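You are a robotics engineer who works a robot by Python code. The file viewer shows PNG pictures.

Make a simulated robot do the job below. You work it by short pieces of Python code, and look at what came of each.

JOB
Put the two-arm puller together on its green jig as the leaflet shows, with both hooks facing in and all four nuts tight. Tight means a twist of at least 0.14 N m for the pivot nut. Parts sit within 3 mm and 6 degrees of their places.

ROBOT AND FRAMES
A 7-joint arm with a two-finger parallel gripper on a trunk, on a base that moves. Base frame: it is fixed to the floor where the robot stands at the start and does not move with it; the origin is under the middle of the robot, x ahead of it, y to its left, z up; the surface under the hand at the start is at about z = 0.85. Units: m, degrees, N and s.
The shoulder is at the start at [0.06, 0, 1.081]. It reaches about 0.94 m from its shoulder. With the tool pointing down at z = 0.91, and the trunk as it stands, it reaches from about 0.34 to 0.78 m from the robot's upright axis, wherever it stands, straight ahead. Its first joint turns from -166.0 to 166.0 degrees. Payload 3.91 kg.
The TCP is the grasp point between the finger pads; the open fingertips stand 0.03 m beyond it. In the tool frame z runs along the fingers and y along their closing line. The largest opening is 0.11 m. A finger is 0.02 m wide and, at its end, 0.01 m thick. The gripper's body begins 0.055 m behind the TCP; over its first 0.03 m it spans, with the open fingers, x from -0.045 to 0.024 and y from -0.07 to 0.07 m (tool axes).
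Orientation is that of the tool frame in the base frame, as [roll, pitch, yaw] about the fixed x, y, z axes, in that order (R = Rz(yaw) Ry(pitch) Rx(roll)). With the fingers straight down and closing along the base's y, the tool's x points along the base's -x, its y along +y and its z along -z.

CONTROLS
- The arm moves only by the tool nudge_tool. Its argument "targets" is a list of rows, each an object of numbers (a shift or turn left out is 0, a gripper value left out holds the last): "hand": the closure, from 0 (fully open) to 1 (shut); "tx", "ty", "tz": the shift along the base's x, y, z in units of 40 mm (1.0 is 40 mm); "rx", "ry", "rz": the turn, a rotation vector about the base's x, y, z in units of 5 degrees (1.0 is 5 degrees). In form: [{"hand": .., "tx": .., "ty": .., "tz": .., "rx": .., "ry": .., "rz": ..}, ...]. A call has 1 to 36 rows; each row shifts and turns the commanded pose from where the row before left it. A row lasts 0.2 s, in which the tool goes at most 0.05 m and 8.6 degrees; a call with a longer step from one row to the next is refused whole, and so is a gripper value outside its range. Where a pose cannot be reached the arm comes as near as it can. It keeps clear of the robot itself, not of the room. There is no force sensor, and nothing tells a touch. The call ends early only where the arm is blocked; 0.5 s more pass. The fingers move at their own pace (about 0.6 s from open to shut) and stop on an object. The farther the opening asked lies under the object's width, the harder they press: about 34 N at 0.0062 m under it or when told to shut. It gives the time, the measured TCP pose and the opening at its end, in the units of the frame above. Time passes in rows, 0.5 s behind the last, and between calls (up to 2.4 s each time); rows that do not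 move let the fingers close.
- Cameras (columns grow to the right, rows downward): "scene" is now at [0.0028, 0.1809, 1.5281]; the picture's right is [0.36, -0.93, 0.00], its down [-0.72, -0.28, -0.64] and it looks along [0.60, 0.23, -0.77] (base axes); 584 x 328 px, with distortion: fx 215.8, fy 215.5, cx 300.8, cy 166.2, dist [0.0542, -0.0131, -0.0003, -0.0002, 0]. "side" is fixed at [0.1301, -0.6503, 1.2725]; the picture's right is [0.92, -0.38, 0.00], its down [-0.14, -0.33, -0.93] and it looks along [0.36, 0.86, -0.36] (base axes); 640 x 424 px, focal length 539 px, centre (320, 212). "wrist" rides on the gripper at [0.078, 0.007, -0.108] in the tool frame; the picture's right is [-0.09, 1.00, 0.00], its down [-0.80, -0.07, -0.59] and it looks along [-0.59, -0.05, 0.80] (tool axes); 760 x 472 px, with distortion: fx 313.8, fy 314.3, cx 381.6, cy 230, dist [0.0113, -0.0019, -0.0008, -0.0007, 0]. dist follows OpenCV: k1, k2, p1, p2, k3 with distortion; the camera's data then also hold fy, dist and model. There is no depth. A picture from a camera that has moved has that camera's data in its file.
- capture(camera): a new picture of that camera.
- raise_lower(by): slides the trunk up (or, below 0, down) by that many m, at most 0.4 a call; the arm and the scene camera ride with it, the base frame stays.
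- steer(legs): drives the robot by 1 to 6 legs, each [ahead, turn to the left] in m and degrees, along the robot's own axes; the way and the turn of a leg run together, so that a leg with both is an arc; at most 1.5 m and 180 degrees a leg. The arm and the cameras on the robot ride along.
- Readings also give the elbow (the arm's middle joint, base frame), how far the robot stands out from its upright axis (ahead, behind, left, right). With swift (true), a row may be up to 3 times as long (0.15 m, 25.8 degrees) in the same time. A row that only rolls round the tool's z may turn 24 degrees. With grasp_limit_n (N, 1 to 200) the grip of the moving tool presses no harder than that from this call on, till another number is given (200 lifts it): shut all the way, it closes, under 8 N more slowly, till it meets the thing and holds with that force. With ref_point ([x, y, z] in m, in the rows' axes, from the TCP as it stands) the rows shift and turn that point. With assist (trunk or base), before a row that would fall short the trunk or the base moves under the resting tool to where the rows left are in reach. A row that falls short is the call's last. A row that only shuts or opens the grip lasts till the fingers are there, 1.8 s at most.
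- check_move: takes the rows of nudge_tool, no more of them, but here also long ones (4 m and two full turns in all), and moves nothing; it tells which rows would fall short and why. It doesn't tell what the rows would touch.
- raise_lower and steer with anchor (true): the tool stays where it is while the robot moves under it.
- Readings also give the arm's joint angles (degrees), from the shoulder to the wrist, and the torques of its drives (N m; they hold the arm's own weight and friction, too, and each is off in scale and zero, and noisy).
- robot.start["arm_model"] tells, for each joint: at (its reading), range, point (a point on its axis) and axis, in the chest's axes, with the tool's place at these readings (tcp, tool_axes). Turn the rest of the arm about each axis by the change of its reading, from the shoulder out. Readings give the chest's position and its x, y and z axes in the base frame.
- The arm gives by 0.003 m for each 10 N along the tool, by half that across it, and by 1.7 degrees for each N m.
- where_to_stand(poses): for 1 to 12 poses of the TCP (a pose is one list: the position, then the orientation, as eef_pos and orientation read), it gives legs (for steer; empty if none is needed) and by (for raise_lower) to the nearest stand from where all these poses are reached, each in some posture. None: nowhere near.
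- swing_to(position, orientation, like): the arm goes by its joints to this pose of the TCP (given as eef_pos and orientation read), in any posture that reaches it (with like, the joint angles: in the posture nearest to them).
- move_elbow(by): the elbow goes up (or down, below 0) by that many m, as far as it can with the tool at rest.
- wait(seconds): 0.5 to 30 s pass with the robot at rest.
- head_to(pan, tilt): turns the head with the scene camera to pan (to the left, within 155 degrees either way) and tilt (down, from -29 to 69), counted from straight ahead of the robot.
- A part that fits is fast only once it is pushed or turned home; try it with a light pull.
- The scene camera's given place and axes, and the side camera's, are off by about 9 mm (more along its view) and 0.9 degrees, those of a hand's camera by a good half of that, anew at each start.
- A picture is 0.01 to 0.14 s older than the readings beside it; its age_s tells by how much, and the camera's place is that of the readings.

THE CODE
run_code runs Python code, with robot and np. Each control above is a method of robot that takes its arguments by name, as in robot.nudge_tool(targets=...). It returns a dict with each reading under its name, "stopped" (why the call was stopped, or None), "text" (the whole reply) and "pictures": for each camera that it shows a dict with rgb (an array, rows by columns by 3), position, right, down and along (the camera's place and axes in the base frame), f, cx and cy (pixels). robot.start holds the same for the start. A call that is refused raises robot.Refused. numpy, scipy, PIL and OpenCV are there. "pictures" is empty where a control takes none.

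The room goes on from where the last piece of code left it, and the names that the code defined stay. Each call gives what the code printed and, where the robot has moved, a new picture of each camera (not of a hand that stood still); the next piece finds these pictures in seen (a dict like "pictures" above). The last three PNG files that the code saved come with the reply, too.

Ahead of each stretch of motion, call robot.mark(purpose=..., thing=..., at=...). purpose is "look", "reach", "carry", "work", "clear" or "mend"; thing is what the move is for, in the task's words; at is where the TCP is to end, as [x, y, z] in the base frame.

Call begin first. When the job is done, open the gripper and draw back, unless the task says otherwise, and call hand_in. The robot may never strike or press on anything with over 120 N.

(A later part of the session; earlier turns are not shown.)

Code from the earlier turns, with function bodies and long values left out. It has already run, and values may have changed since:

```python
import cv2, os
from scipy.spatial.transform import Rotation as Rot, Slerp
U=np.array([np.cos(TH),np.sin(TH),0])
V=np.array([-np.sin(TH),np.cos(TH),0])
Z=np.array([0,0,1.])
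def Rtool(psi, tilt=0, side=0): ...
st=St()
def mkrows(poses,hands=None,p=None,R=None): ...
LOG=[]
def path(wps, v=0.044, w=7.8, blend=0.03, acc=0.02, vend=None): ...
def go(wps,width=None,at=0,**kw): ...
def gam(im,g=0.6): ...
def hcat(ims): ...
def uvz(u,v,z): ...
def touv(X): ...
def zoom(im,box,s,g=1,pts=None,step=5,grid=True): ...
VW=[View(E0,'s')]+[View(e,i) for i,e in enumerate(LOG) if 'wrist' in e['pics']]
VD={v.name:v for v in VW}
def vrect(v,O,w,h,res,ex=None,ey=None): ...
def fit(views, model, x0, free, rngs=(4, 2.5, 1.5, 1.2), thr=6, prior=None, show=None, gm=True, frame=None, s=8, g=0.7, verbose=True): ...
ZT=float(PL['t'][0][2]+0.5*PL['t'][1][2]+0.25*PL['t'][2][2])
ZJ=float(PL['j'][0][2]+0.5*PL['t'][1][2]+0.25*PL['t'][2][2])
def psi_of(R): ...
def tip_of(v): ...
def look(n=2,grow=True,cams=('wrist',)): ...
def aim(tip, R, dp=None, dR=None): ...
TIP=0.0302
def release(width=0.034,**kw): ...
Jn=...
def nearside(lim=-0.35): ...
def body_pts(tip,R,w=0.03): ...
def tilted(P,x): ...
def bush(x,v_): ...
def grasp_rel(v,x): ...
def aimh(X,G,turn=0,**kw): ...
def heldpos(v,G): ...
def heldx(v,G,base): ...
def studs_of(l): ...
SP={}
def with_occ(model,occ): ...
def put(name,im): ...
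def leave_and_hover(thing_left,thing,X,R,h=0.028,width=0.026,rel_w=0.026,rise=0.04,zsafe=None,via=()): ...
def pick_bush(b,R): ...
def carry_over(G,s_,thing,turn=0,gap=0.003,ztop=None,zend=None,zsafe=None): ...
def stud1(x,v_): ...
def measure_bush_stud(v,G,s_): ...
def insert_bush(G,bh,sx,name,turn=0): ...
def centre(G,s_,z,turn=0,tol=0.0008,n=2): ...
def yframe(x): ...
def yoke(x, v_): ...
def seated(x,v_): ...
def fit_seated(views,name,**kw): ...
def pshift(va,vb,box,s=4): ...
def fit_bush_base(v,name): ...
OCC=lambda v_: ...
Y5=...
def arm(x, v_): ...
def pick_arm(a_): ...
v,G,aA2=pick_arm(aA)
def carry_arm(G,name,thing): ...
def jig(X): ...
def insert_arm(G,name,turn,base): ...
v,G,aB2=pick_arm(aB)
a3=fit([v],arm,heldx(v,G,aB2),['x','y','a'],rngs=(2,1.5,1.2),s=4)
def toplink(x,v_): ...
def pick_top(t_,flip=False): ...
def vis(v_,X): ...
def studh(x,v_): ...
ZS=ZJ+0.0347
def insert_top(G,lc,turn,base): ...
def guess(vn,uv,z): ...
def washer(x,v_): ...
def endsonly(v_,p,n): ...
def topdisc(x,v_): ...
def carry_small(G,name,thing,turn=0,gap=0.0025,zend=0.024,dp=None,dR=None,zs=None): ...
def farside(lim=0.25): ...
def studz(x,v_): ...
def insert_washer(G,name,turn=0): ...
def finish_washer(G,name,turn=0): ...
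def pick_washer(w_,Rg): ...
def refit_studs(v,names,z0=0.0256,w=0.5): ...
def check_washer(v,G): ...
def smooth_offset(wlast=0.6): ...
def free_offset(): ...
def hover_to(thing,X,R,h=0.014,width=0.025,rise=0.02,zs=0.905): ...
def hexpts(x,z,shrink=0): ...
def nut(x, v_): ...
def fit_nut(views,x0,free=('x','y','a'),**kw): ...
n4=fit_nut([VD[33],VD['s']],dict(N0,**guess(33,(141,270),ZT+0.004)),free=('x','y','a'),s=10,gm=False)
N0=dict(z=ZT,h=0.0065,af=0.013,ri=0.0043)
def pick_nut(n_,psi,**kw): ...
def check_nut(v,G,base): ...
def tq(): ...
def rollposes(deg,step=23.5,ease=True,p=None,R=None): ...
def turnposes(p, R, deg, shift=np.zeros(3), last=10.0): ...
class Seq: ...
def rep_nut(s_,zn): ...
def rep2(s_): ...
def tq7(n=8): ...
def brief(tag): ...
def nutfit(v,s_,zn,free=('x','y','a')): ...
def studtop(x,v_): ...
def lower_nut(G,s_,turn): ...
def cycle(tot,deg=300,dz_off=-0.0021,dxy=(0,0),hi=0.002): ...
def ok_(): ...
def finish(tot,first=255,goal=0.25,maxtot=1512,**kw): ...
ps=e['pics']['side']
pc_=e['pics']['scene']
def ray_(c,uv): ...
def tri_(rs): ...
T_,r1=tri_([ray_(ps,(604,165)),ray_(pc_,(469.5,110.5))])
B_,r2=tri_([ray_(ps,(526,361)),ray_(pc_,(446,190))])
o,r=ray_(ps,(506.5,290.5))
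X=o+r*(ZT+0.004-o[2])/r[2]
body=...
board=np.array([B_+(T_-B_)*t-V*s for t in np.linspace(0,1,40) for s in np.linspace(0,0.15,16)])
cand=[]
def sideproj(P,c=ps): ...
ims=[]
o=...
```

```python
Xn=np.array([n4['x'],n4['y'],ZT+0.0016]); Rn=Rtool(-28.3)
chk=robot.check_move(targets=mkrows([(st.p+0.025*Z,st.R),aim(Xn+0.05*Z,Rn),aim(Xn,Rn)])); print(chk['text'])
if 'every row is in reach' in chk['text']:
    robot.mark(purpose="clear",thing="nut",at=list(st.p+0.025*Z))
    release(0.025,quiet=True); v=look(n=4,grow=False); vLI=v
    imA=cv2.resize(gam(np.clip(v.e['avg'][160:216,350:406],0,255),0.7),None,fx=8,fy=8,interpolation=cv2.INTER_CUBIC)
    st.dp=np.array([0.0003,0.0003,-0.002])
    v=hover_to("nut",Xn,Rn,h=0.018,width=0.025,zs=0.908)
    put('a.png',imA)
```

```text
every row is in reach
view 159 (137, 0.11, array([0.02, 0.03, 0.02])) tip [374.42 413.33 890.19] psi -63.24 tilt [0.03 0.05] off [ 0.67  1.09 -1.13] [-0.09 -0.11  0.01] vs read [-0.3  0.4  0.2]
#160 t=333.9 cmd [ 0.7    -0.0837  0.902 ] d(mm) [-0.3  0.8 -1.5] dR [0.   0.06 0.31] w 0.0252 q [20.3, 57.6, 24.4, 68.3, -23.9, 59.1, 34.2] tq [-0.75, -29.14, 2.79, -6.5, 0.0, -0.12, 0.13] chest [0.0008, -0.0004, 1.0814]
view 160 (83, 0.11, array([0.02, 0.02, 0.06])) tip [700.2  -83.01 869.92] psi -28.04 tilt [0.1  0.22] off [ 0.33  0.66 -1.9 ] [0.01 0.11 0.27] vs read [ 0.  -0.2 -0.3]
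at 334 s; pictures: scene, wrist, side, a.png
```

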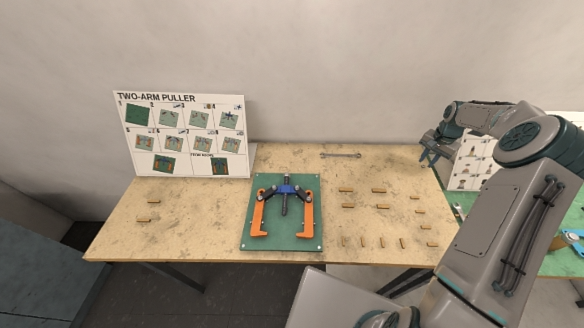

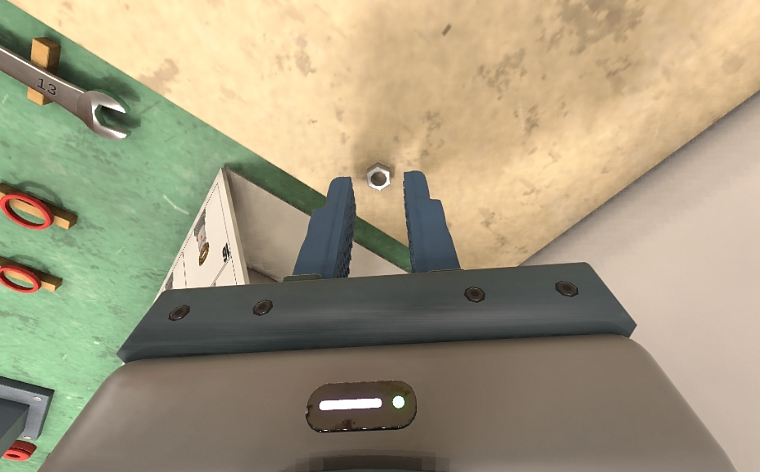

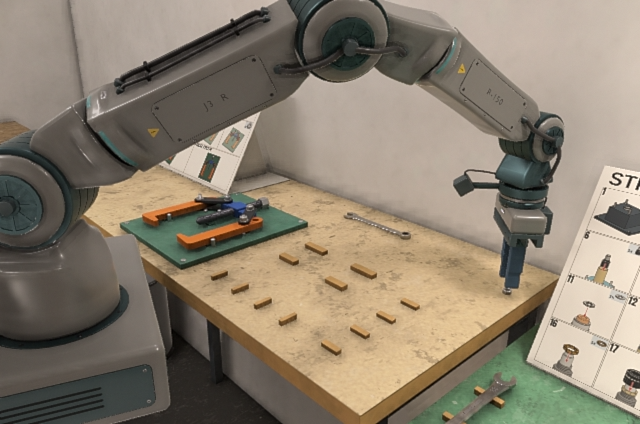

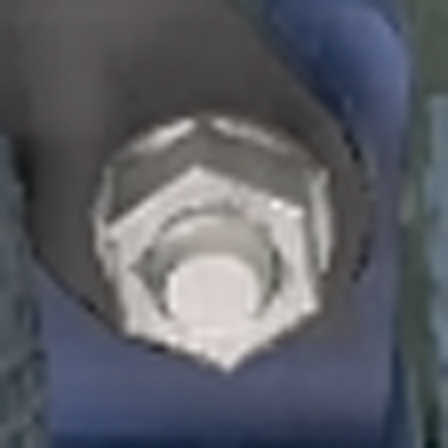

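```python
n4=fit_nut([v],dict(N0,x=n4['x'],y=n4['y'],a=n4['a']),s=12,gm=False); da=(n4['a']+28.3+30)%60-30; print('da',da); put('b.png',n4['_im'])
if -20<da<8 and n4['_rms']<0.35:
    v,G,nh=pick_nut(n4,-28.3); put('a.png',G['im']); print(G['rms'])
    for k in (158,159):
        print(k,(SP['LO']*1000).round(1),end=' ')
        q2=fit([VD[k]],studtop,dict(x=SP['LO'][0]+0.0005,y=SP['LO'][1]+0.0008,r=0.003),['x','y'],rngs=(3,2.0,1.5,1.2,1.0),s=10,gm=False)
    put('c.png',q2['_im'])
```

```text
{'x': 700.56, 'y': -83.49, 'a': 30.21} med 0.26 n 103
da -1.492980558412782
{'x': 700.56, 'y': -83.49, 'a': 30.21} med 0.25 n 103
view 161 (90, 0.1, array([0.01, 0.02, 0.05])) tip [699.64 -83.34 853.65] psi -29.77 tilt [ 0.16 -0.09] off [-0.41  0.59 -1.56] [0.17 0.02 0.3 ] vs read [ 0.3  0.2 -0.2]
view 162 (90, 0.12, array([0.01, 0.02, 0.05])) tip [699.98 -83.5  851.71] psi -29.78 tilt [-0.33 -0.2 ] off [-0.57  0.65 -1.8 ] [-0.16 -0.18  0.31] vs read [-0.3  0.2 -0. ]
{'x': 700.64, 'y': -83.94} med 0.29 n 77
in hand [-0.7869 -0.0481  1.5001] 0.0119
0.2927571220853338
158 [319.9 439.4   0. ] {'x': 320.5, 'y': 440.7} med 0.24 n 39
159 [319.9 439.4   0. ] {'x': 320.43, 'y': 440.54} med 0.22 n 37
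at 336 s; pictures: scene, wrist, side, b.png, a.png, c.png
```

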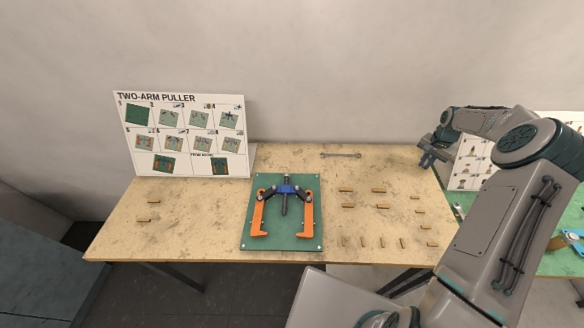

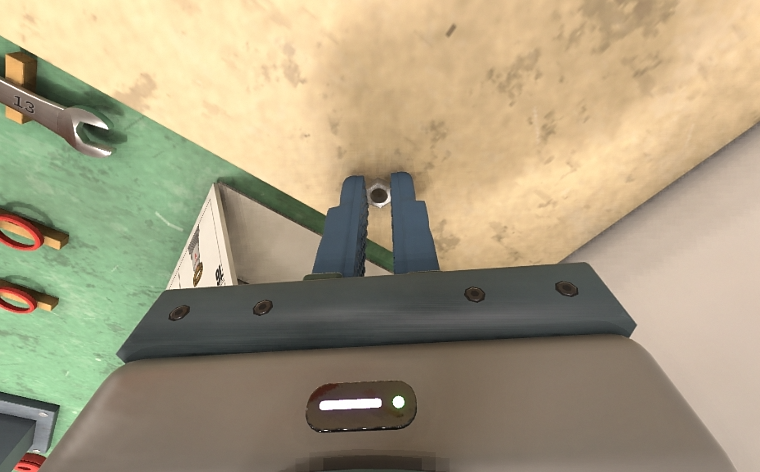

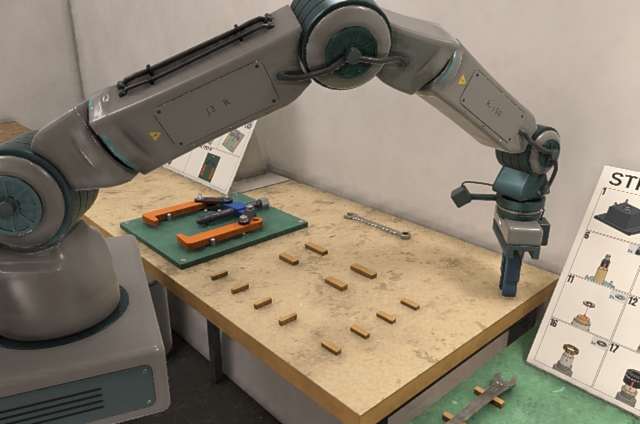

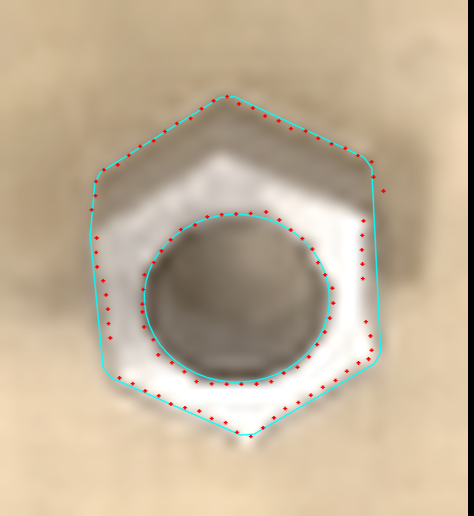

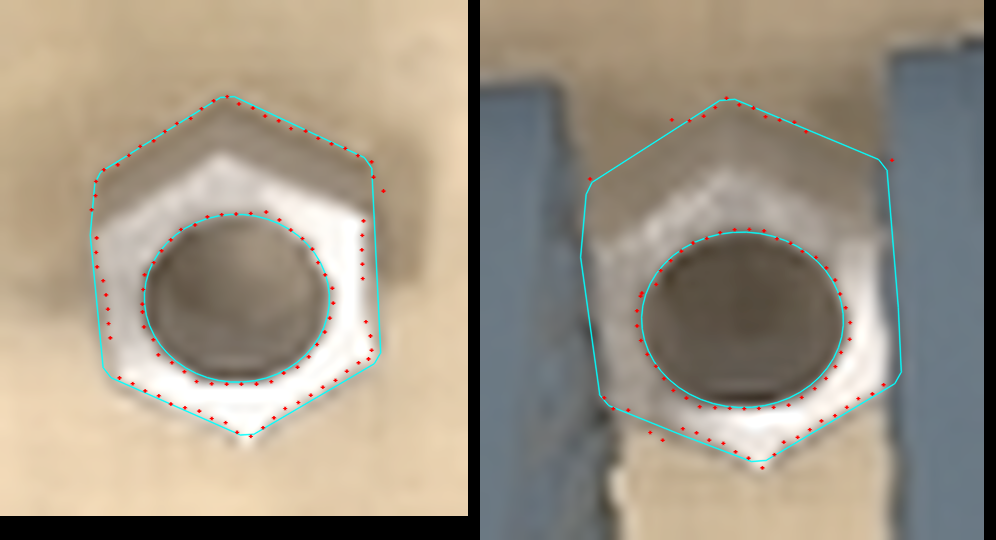

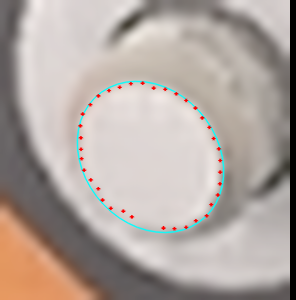

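```python
SP['LO']=np.array([0.32045,0.44055,0]); s_=SP['LO']
turn=217-psi_of(G['R']); print(turn)
kw=dict(dp=np.array([0.0008,0.0012,-0.0013]),dR=Rot.from_rotvec([0,-0.1,0.1],degrees=True)); zs=ZS+0.015
robot.mark(purpose="carry",thing="nut",at=list(aimh(s_+(ZJ+0.0307)*Z,G,turn,**kw)[0]))
X1=heldpos(v,G); X1[2]=zs+0.002; X3=s_+zs*Z; X2=(X1+X3)/2
wps=[aimh(X1,G),aimh(X2,G,turn/2,**kw),aimh(X3,G,turn,**kw),aimh(s_+(ZS+0.0025)*Z,G,turn,**kw)+(0.008,)]
P_,ss=path(wps,blend=0.015); print(len(P_))
go(wps,blend=0.015)
v=look(n=4); print('hover',(heldpos(v,G)-s_-ZS*Z)*1000)
nh2=check_nut(v,G,nh); put('a.png',hcat([nh2['_im'],zoom(v.u8,(335,135,425,220),8,0.7)])); print(LOG[-1]['r']['joint angles'])
```

```text
246.78234081972778
37
#163 t=344.1 cmd [0.3203 0.4398 0.9324] d(mm) [-0.8  1.7 -2.3] dR [ 0.04  0.18 -0.  ] w 0.0119 q [-13.2, 62.2, 72.3, 103.0, -64.7, 68.4, -110.1] tq [-1.03, -20.99, 8.38, -3.88, -0.01, -0.16, 0.15] chest [-0.0003, -0.0, 1.0823]
view 163 (213, 0.08, array([0.02, 0.02, 0.02])) tip [320.42 441.13 900.3 ] psi -143.09 tilt [0.04 0.26] off [ 0.25  1.32 -1.94] [0.04 0.16 0.01] vs read [0.8 0.2 0. ]
hover [-0.6938  0.1424  1.859 ]
nut shift in hand [ 0.03  0.12 -0.  ] 0.31
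[-13.2, 62.2, 72.3, 103.0, -64.7, 68.4, -110.1]
at 344 s; pictures: scene, wrist, side, a.png
```

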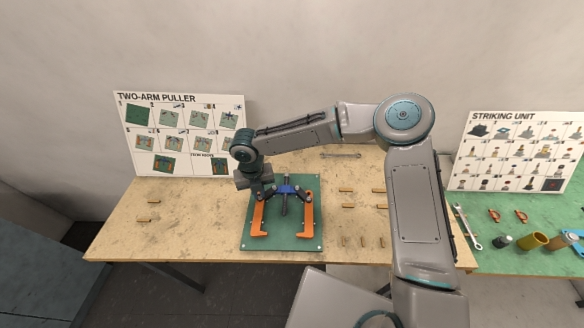

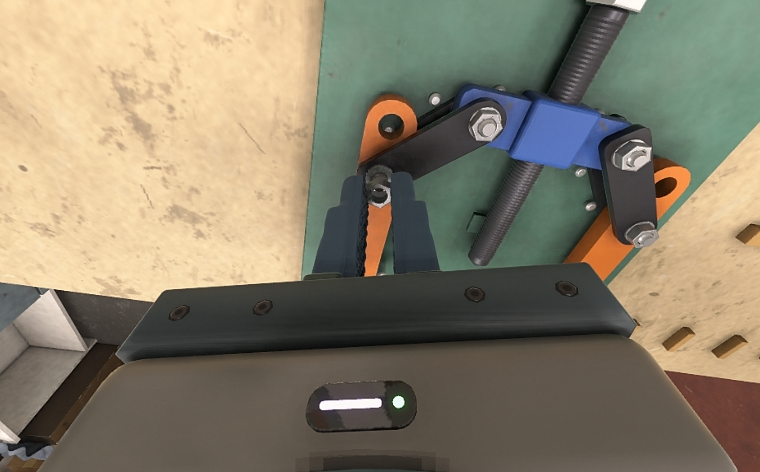

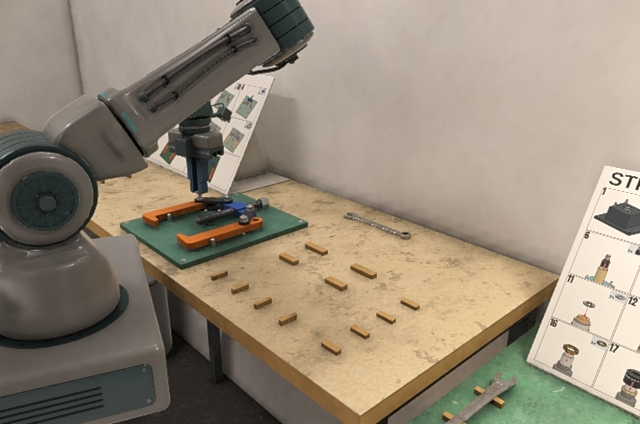

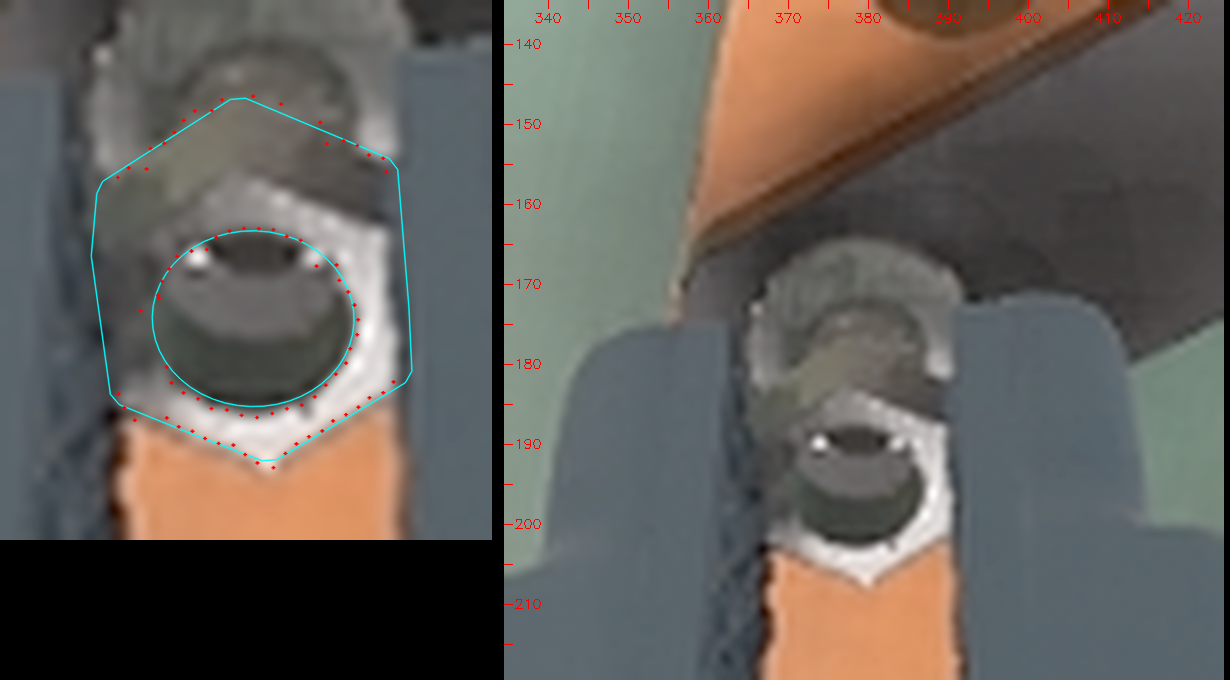

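```python
v,dpf=lower_nut(G,s_,turn)
X=(heldpos(v,G)-s_-ZS*Z)*1000
if abs(X[2]+4.05)<0.4:
    robot.mark(purpose="work",thing="nut",at=list(st.p-0.004*Z))
    Seq().turn(300,[-0.0002,-0.0003,-0.0006]).run(quiet=True); tot=300; brief(tot)
    v=rep2(s_); print('nut',((heldpos(v,G)-s_-ZS*Z)*1000).round(2),st.p)
```

```text
off [ 0.3756  1.2515 -1.7004]
view 164 (215, 0.08, array([0.02, 0.02, 0.02])) tip [320.89 440.98 894.48] psi -143.13 tilt [-0.18 -0.34] off [-0.02  1.33  0.14] [-0.14 -0.19 -0.12] vs read [0.7 0.6 0.1]
nut [-0.21 -0.01 -3.96] [-1.37, -18.91, 6.58, -3.03, -0.03, -0.31, 0.09] 0.0119
nut shift in hand [-0.1   0.06  0.  ] 0.33
300 tq7 -0.02 w 0.0119 lag 0.3 z -3.7 tq2 -19.62 q7 150.1
view 165 (127, 0.11, array([0.03, 0.02, 0.04])) tip [319.87 441.46 893.45] psi -82.65 tilt [ 0.11 -0.08] off [-0.71  1.96 -0.3 ] [0.15 0.07 0.35] vs read [ 0.1 -0.1 -0.1]
tip-stud [-0.58  0.91 -3.5 ] tq [-0.27, -19.62, 0.05, -4.21, 0.0, 0.08, 0.12] w 0.0119 q7 150.1
nut [-0.53  0.12 -5.  ] [0.3205 0.4394 0.9239]
at 348 s; pictures: scene, wrist, side, a.png
```

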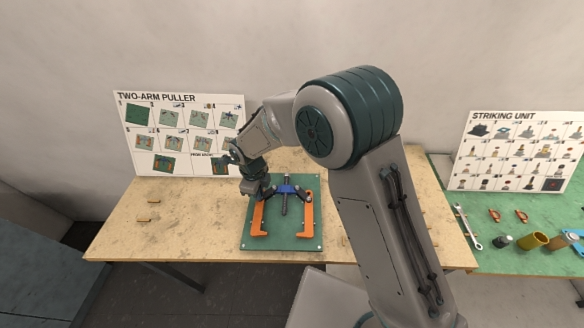

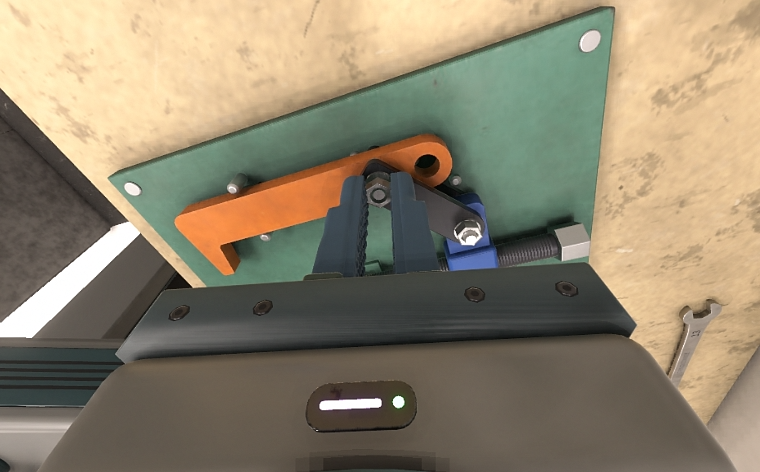

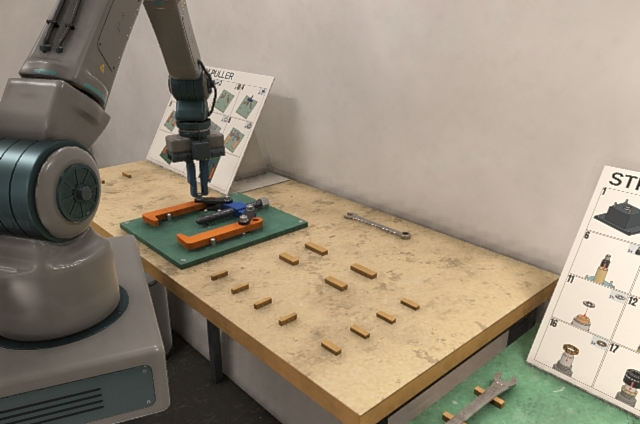

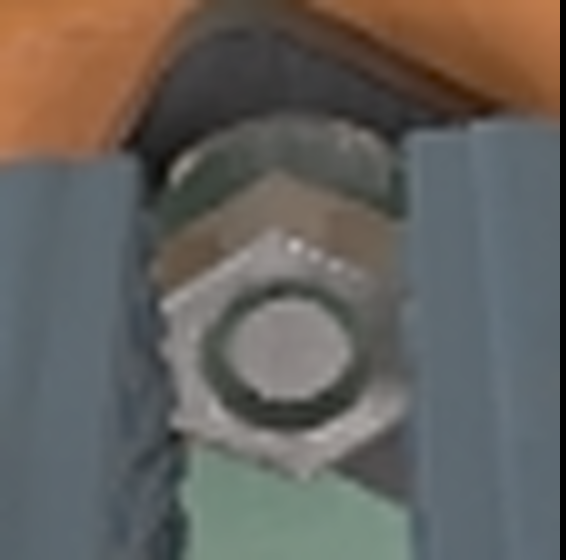

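```python
for k in range(3):
    tot=cycle(tot,dz_off=-0.0015,dxy=(-0.0002,-0.0001) if k==0 else (0,0)); brief(tot)
    if not ok_(): break
v=rep2(s_)
```

```text
600 tq7 -0.01 w 0.0119 lag -0.1 z -3.7 tq2 -24.11 q7 151.7
900 tq7 0.01 w 0.0119 lag 0.0 z -5.4 tq2 -23.93 q7 150.8
1200 tq7 0.01 w 0.0119 lag -0.1 z -7.5 tq2 -24.28 q7 151.6
view 168 (117, 0.11, array([0.03, 0.02, 0.04])) tip [320.08 440.79 890.07] psi -83.06 tilt [-0.24 -0.15] off [-0.33  1.58 -2.5 ] [-0.2   0.   -0.05] vs read [-0.3  0.2 -0. ]
tip-stud [-0.37  0.24 -6.87] tq [-0.78, -24.28, 1.45, -7.11, -0.01, -0.47, 0.15] w 0.0119 q7 151.6
at 370 s; pictures: scene, wrist, side, a.png
```

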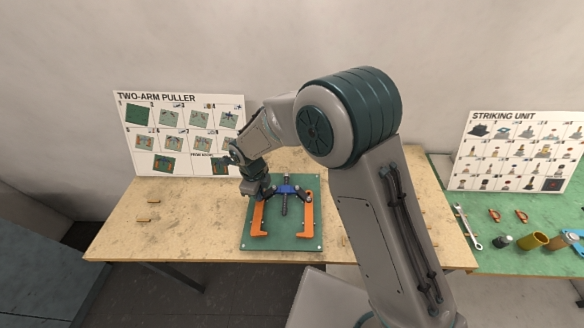

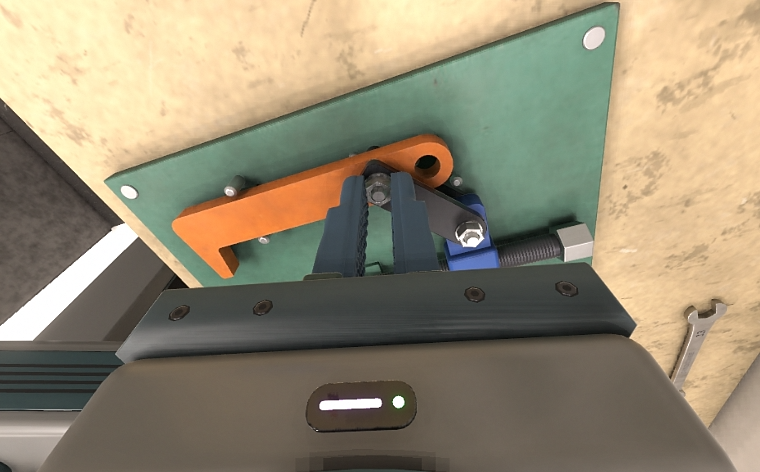

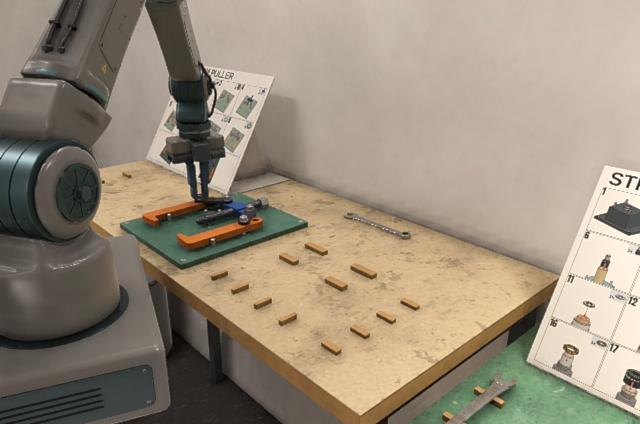

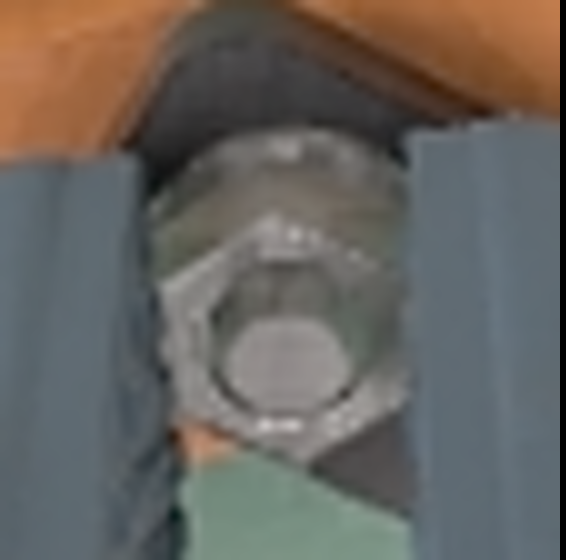

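```python
tot=finish(tot,dz_off=-0.0017)
v=rep2(s_)
```

```text
1455 tq7 0.17 w 0.0119 lag -0.2 z -8.1 tq2 -22.49 q7 115.6
1473 tq7 0.32 w 0.0126 lag 0.4 z -8.2 tq2 -23.45 q7 129.5
view 170 (111, 0.12, array([0.03, 0.03, 0.04])) tip [319.93 441.18 889.21] psi -55.34 tilt [ 0.08 -0.37] off [-0.59  1.81 -2.51] [ 0.12 -0.21  0.52] vs read [-0.4  0.5 -0.4]
tip-stud [-0.52  0.63 -7.73] tq [-1.1, -23.45, 1.8, -5.5, 0.56, 0.25, 0.45] w 0.0126 q7 129.5
at 378 s; pictures: scene, wrist, side, a.png
```

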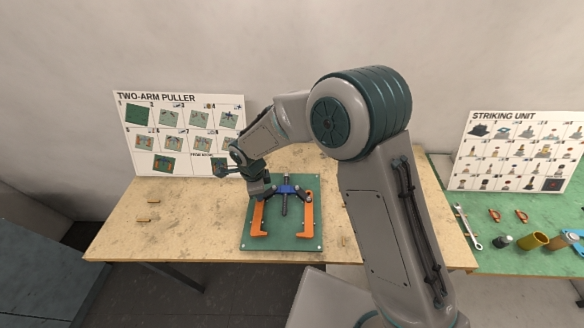

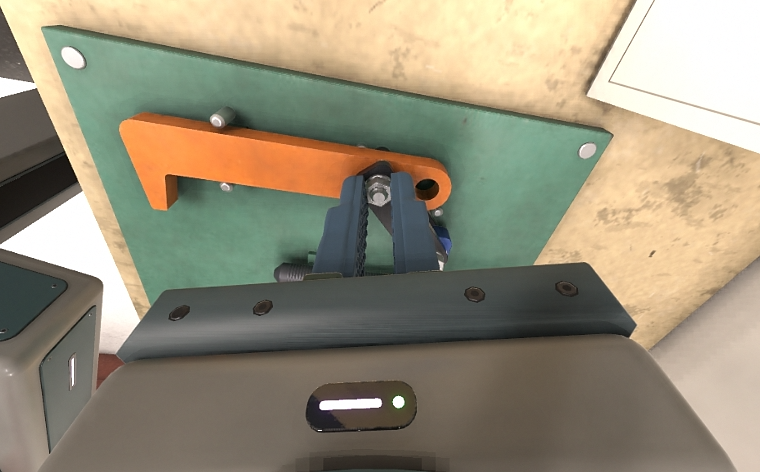

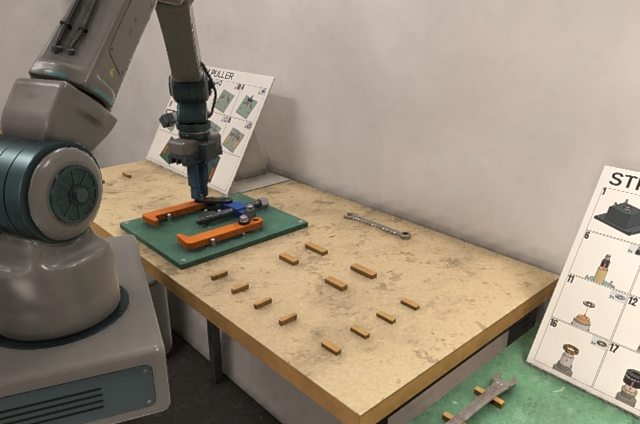

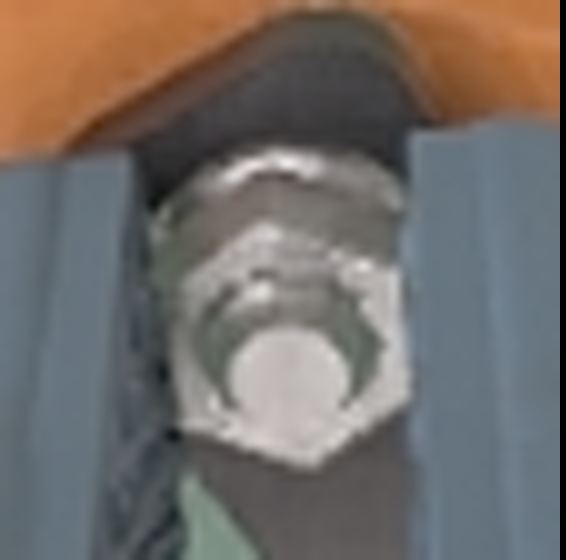

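```python
Rf=Rtool(19.8); Xf=uvz(0.365,0.2225,ZJ+0.18)
robot.mark(purpose="clear",thing="nut",at=list(aim(Xf,Rf)[0]))
release(0.025,quiet=True); v=look(n=4,grow=False); vLO=v
imA=cv2.resize(gam(np.clip(v.e['avg'][160:216,350:406],0,255),0.7),None,fx=8,fy=8,interpolation=cv2.INTER_CUBIC)
go([aim(tip_of(v)+0.045*Z,v.R),aim(Xf,Rf)],blend=0.02,width=0.11,at=1.1)
v=look(n=8,grow=False,cams=('wrist','scene','side'))
put('a.png',imA); put('b.png',cv2.resize(np.clip(v.e['avg'][0:290,190:570],0,255).astype(np.uint8),None,fx=3.8,fy=3.8,interpolation=cv2.INTER_CUBIC))
```

```text
view 171 (109, 0.12, array([0.03, 0.03, 0.04])) tip [319.72 440.72 890.05] psi -56.06 tilt [ 0.06 -0.35] off [-0.8   1.36 -1.67] [ 0.1  -0.19 -0.19] vs read [-0.2  0.7  0.2]
#172 t=381.6 cmd [0.2689 0.3316 1.0741] d(mm) [-0.9  0.7 -2.7] dR [ 0.25 -0.03  0.01] w 0.11 q [-17.6, 10.0, 44.1, 118.8, -8.3, 54.2, 46.2] tq [-0.08, -11.45, 1.34, -6.88, 0.14, -0.07, 0.07] chest [0.0001, -0.0002, 1.0809]
view 172 (429, 0.07, array([0.06, 0.04, 0.02])) tip [ 267.55  332.22 1041.29] psi 19.97 tilt [0.09 0.19] off [-1.2   0.55 -2.62] [ 0.19 -0.   -0.02] vs read [-0.2  0.3  0.2]
at 382 s; pictures: scene, wrist, side, a.png, b.png
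```

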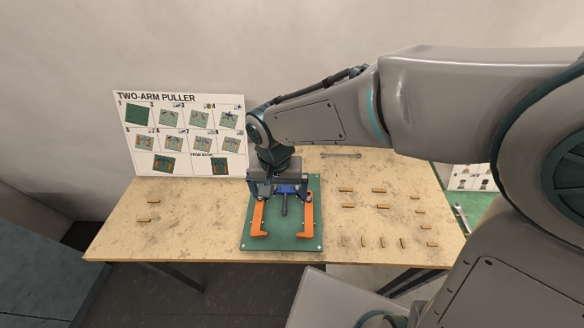

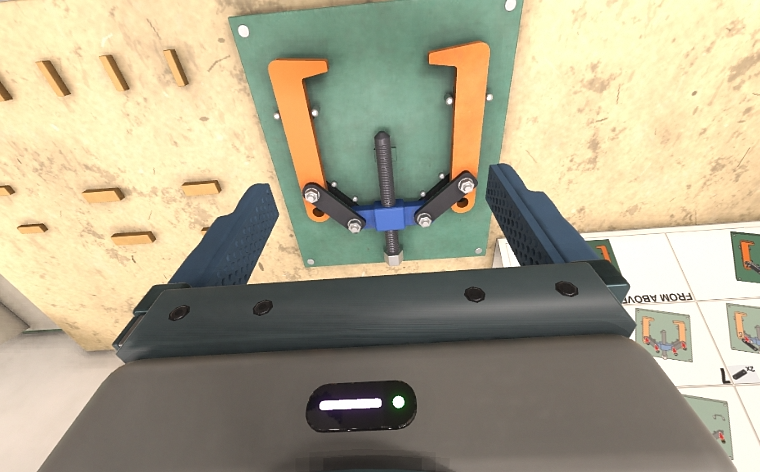

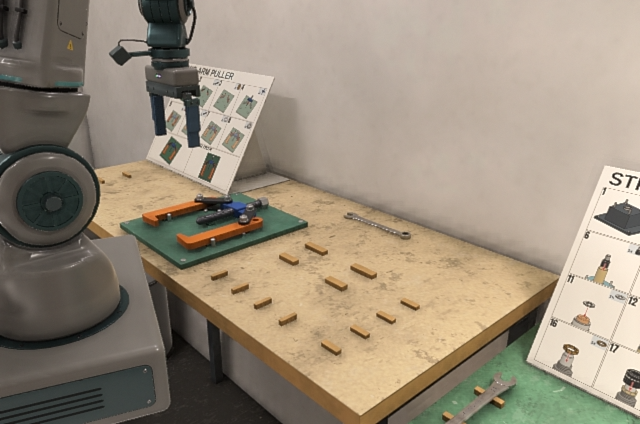

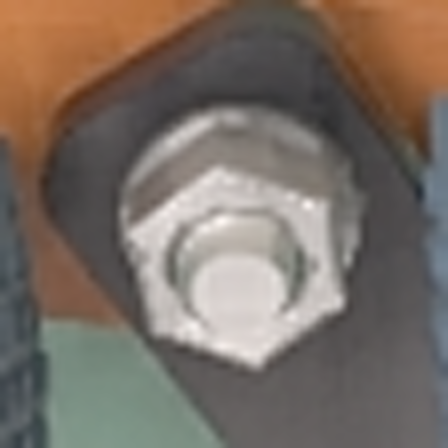

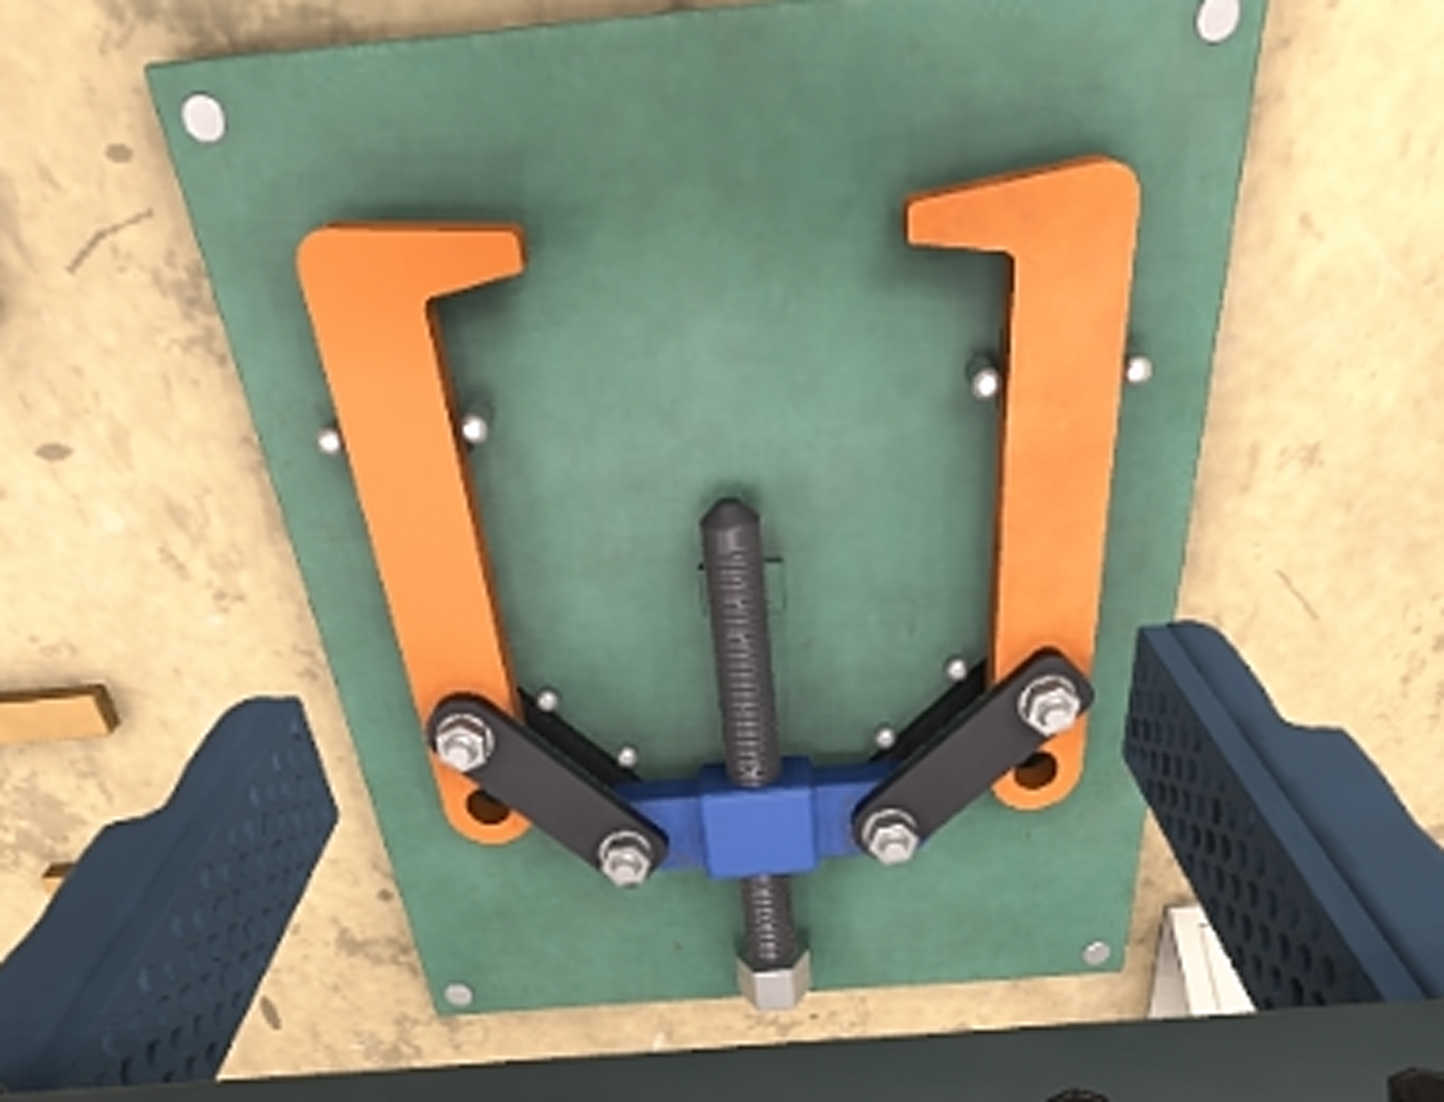

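```python
v=st.v
yk=fit([v],yoke,dict(Y5),['x','y','a'],rngs=(3,2,1.5),s=4)
print('yoke uv',touv(np.array([yk['x'],yk['y'],0]))[:2]*1000,'angle vs jig %.2f'%(yk['a']-19.8))
for nm,b in (('aA2',aA2),('aB2',aB2),('a3',a3)): print(nm,{k:round(val,4) for k,val in b.items() if k in('x','y','z','a','m','s')})
print({k:(round(val,4) if isinstance(val,float) else val) for k,val in Jn.items() if k[0]!='_'})
top=vrect(v,uvz(0.44,0.2225,ZJ+0.018),0.26,0.32,0.00025)
top2=vrect(v,uvz(0.44,0.2225,ZJ),0.26,0.32,0.00025)
for t in (top,top2): cv2.line(t,(t.shape[1]//2,0),(t.shape[1]//2,t.shape[0]),(255,0,0),1)
put('a.png',hcat([top,top2]))
# nuts, rectified at the height of their tops: at release and later
def nv(k,nm,s=None):
    return vrect(VD[k],SP[nm]+(ZJ+0.0321)*Z,0.024,0.024,0.0001)
SP['RO']=np.array([0.3740,0.2843,0])
put('b.png',np.vstack([np.hstack([nv(134,'RO'),nv(138,'RO'),nv(163,'RO'),nv(172,'RO')]),np.hstack([nv(147,'RI'),nv(151,'RI'),nv(163,'RI'),nv(172,'RI')]),np.hstack([nv(159,'LI'),nv(163,'LI'),nv(168,'LI'),nv(172,'LI')]),np.hstack([nv(170,'LO'),nv(171,'LO'),nv(171,'LO'),nv(172,'LO')])]))
```

```text
{'x': 386.74, 'y': 375.27, 'a': 20.22} med 0.21 n 234
yoke uv [490.9895 222.0773] angle vs jig 0.42
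aA2 {'z': 0.8502, 'x': 0.501, 'y': -0.0143, 'a': 22.2021}
aB2 {'z': 0.8502, 'x': 0.4918, 'y': -0.146, 'a': 24.6553}
a3 {'z': np.float64(0.8816), 'x': 0.3761, 'y': 0.2852, 'a': 19.4332}
{'x': 0.3674, 'y': 0.3692, 'a': 19.5745, 'cy': 0.0612, 'an': 45.0509, 'pe': 0.0451, 'pl': 0.015, 'pw': 0.0152, 'r': 0.0036, 'h': 0.0035, 'ch': 0.002}
at 382 s; pictures: a.png, b.png
```

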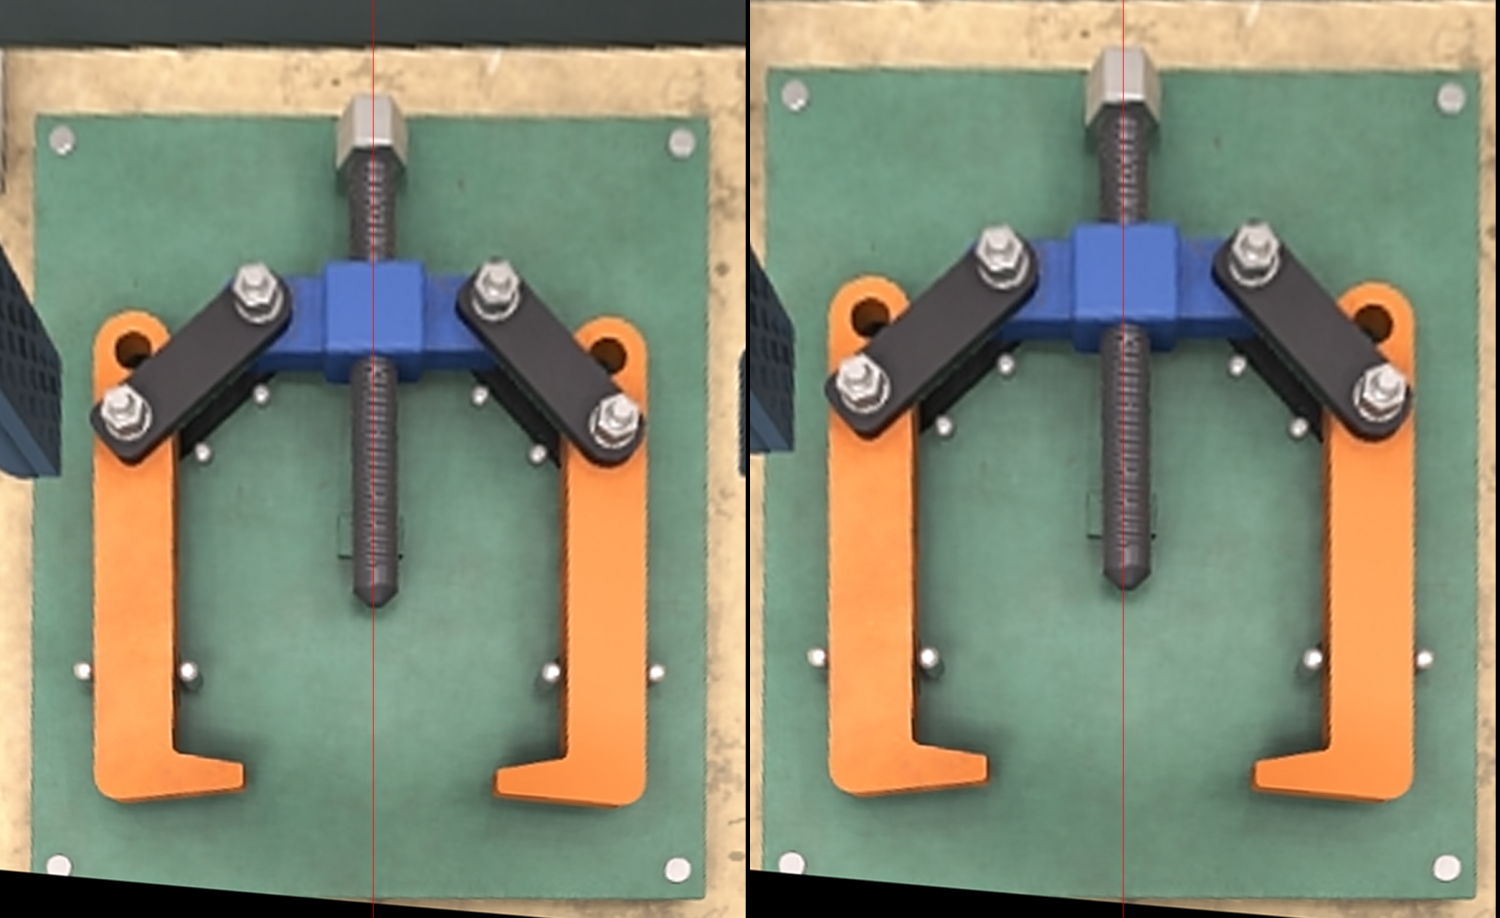

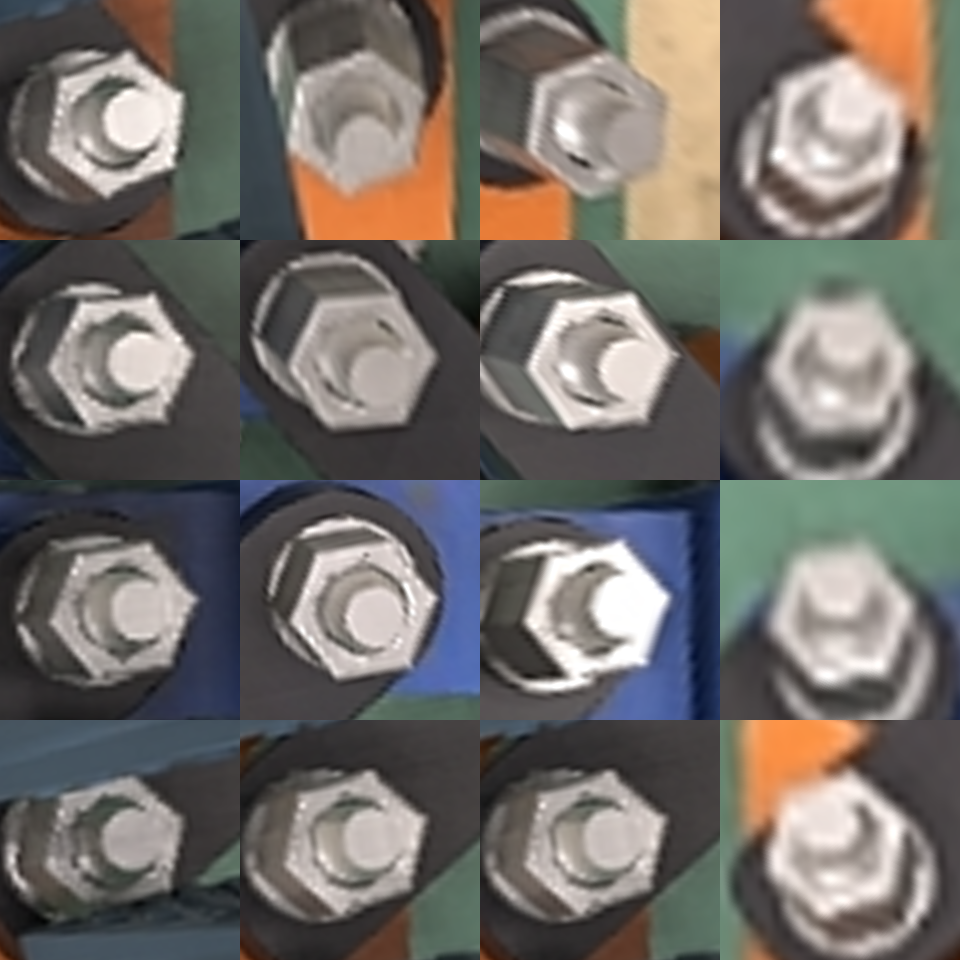

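Request:
hand_in()

```text
Handed in.
```

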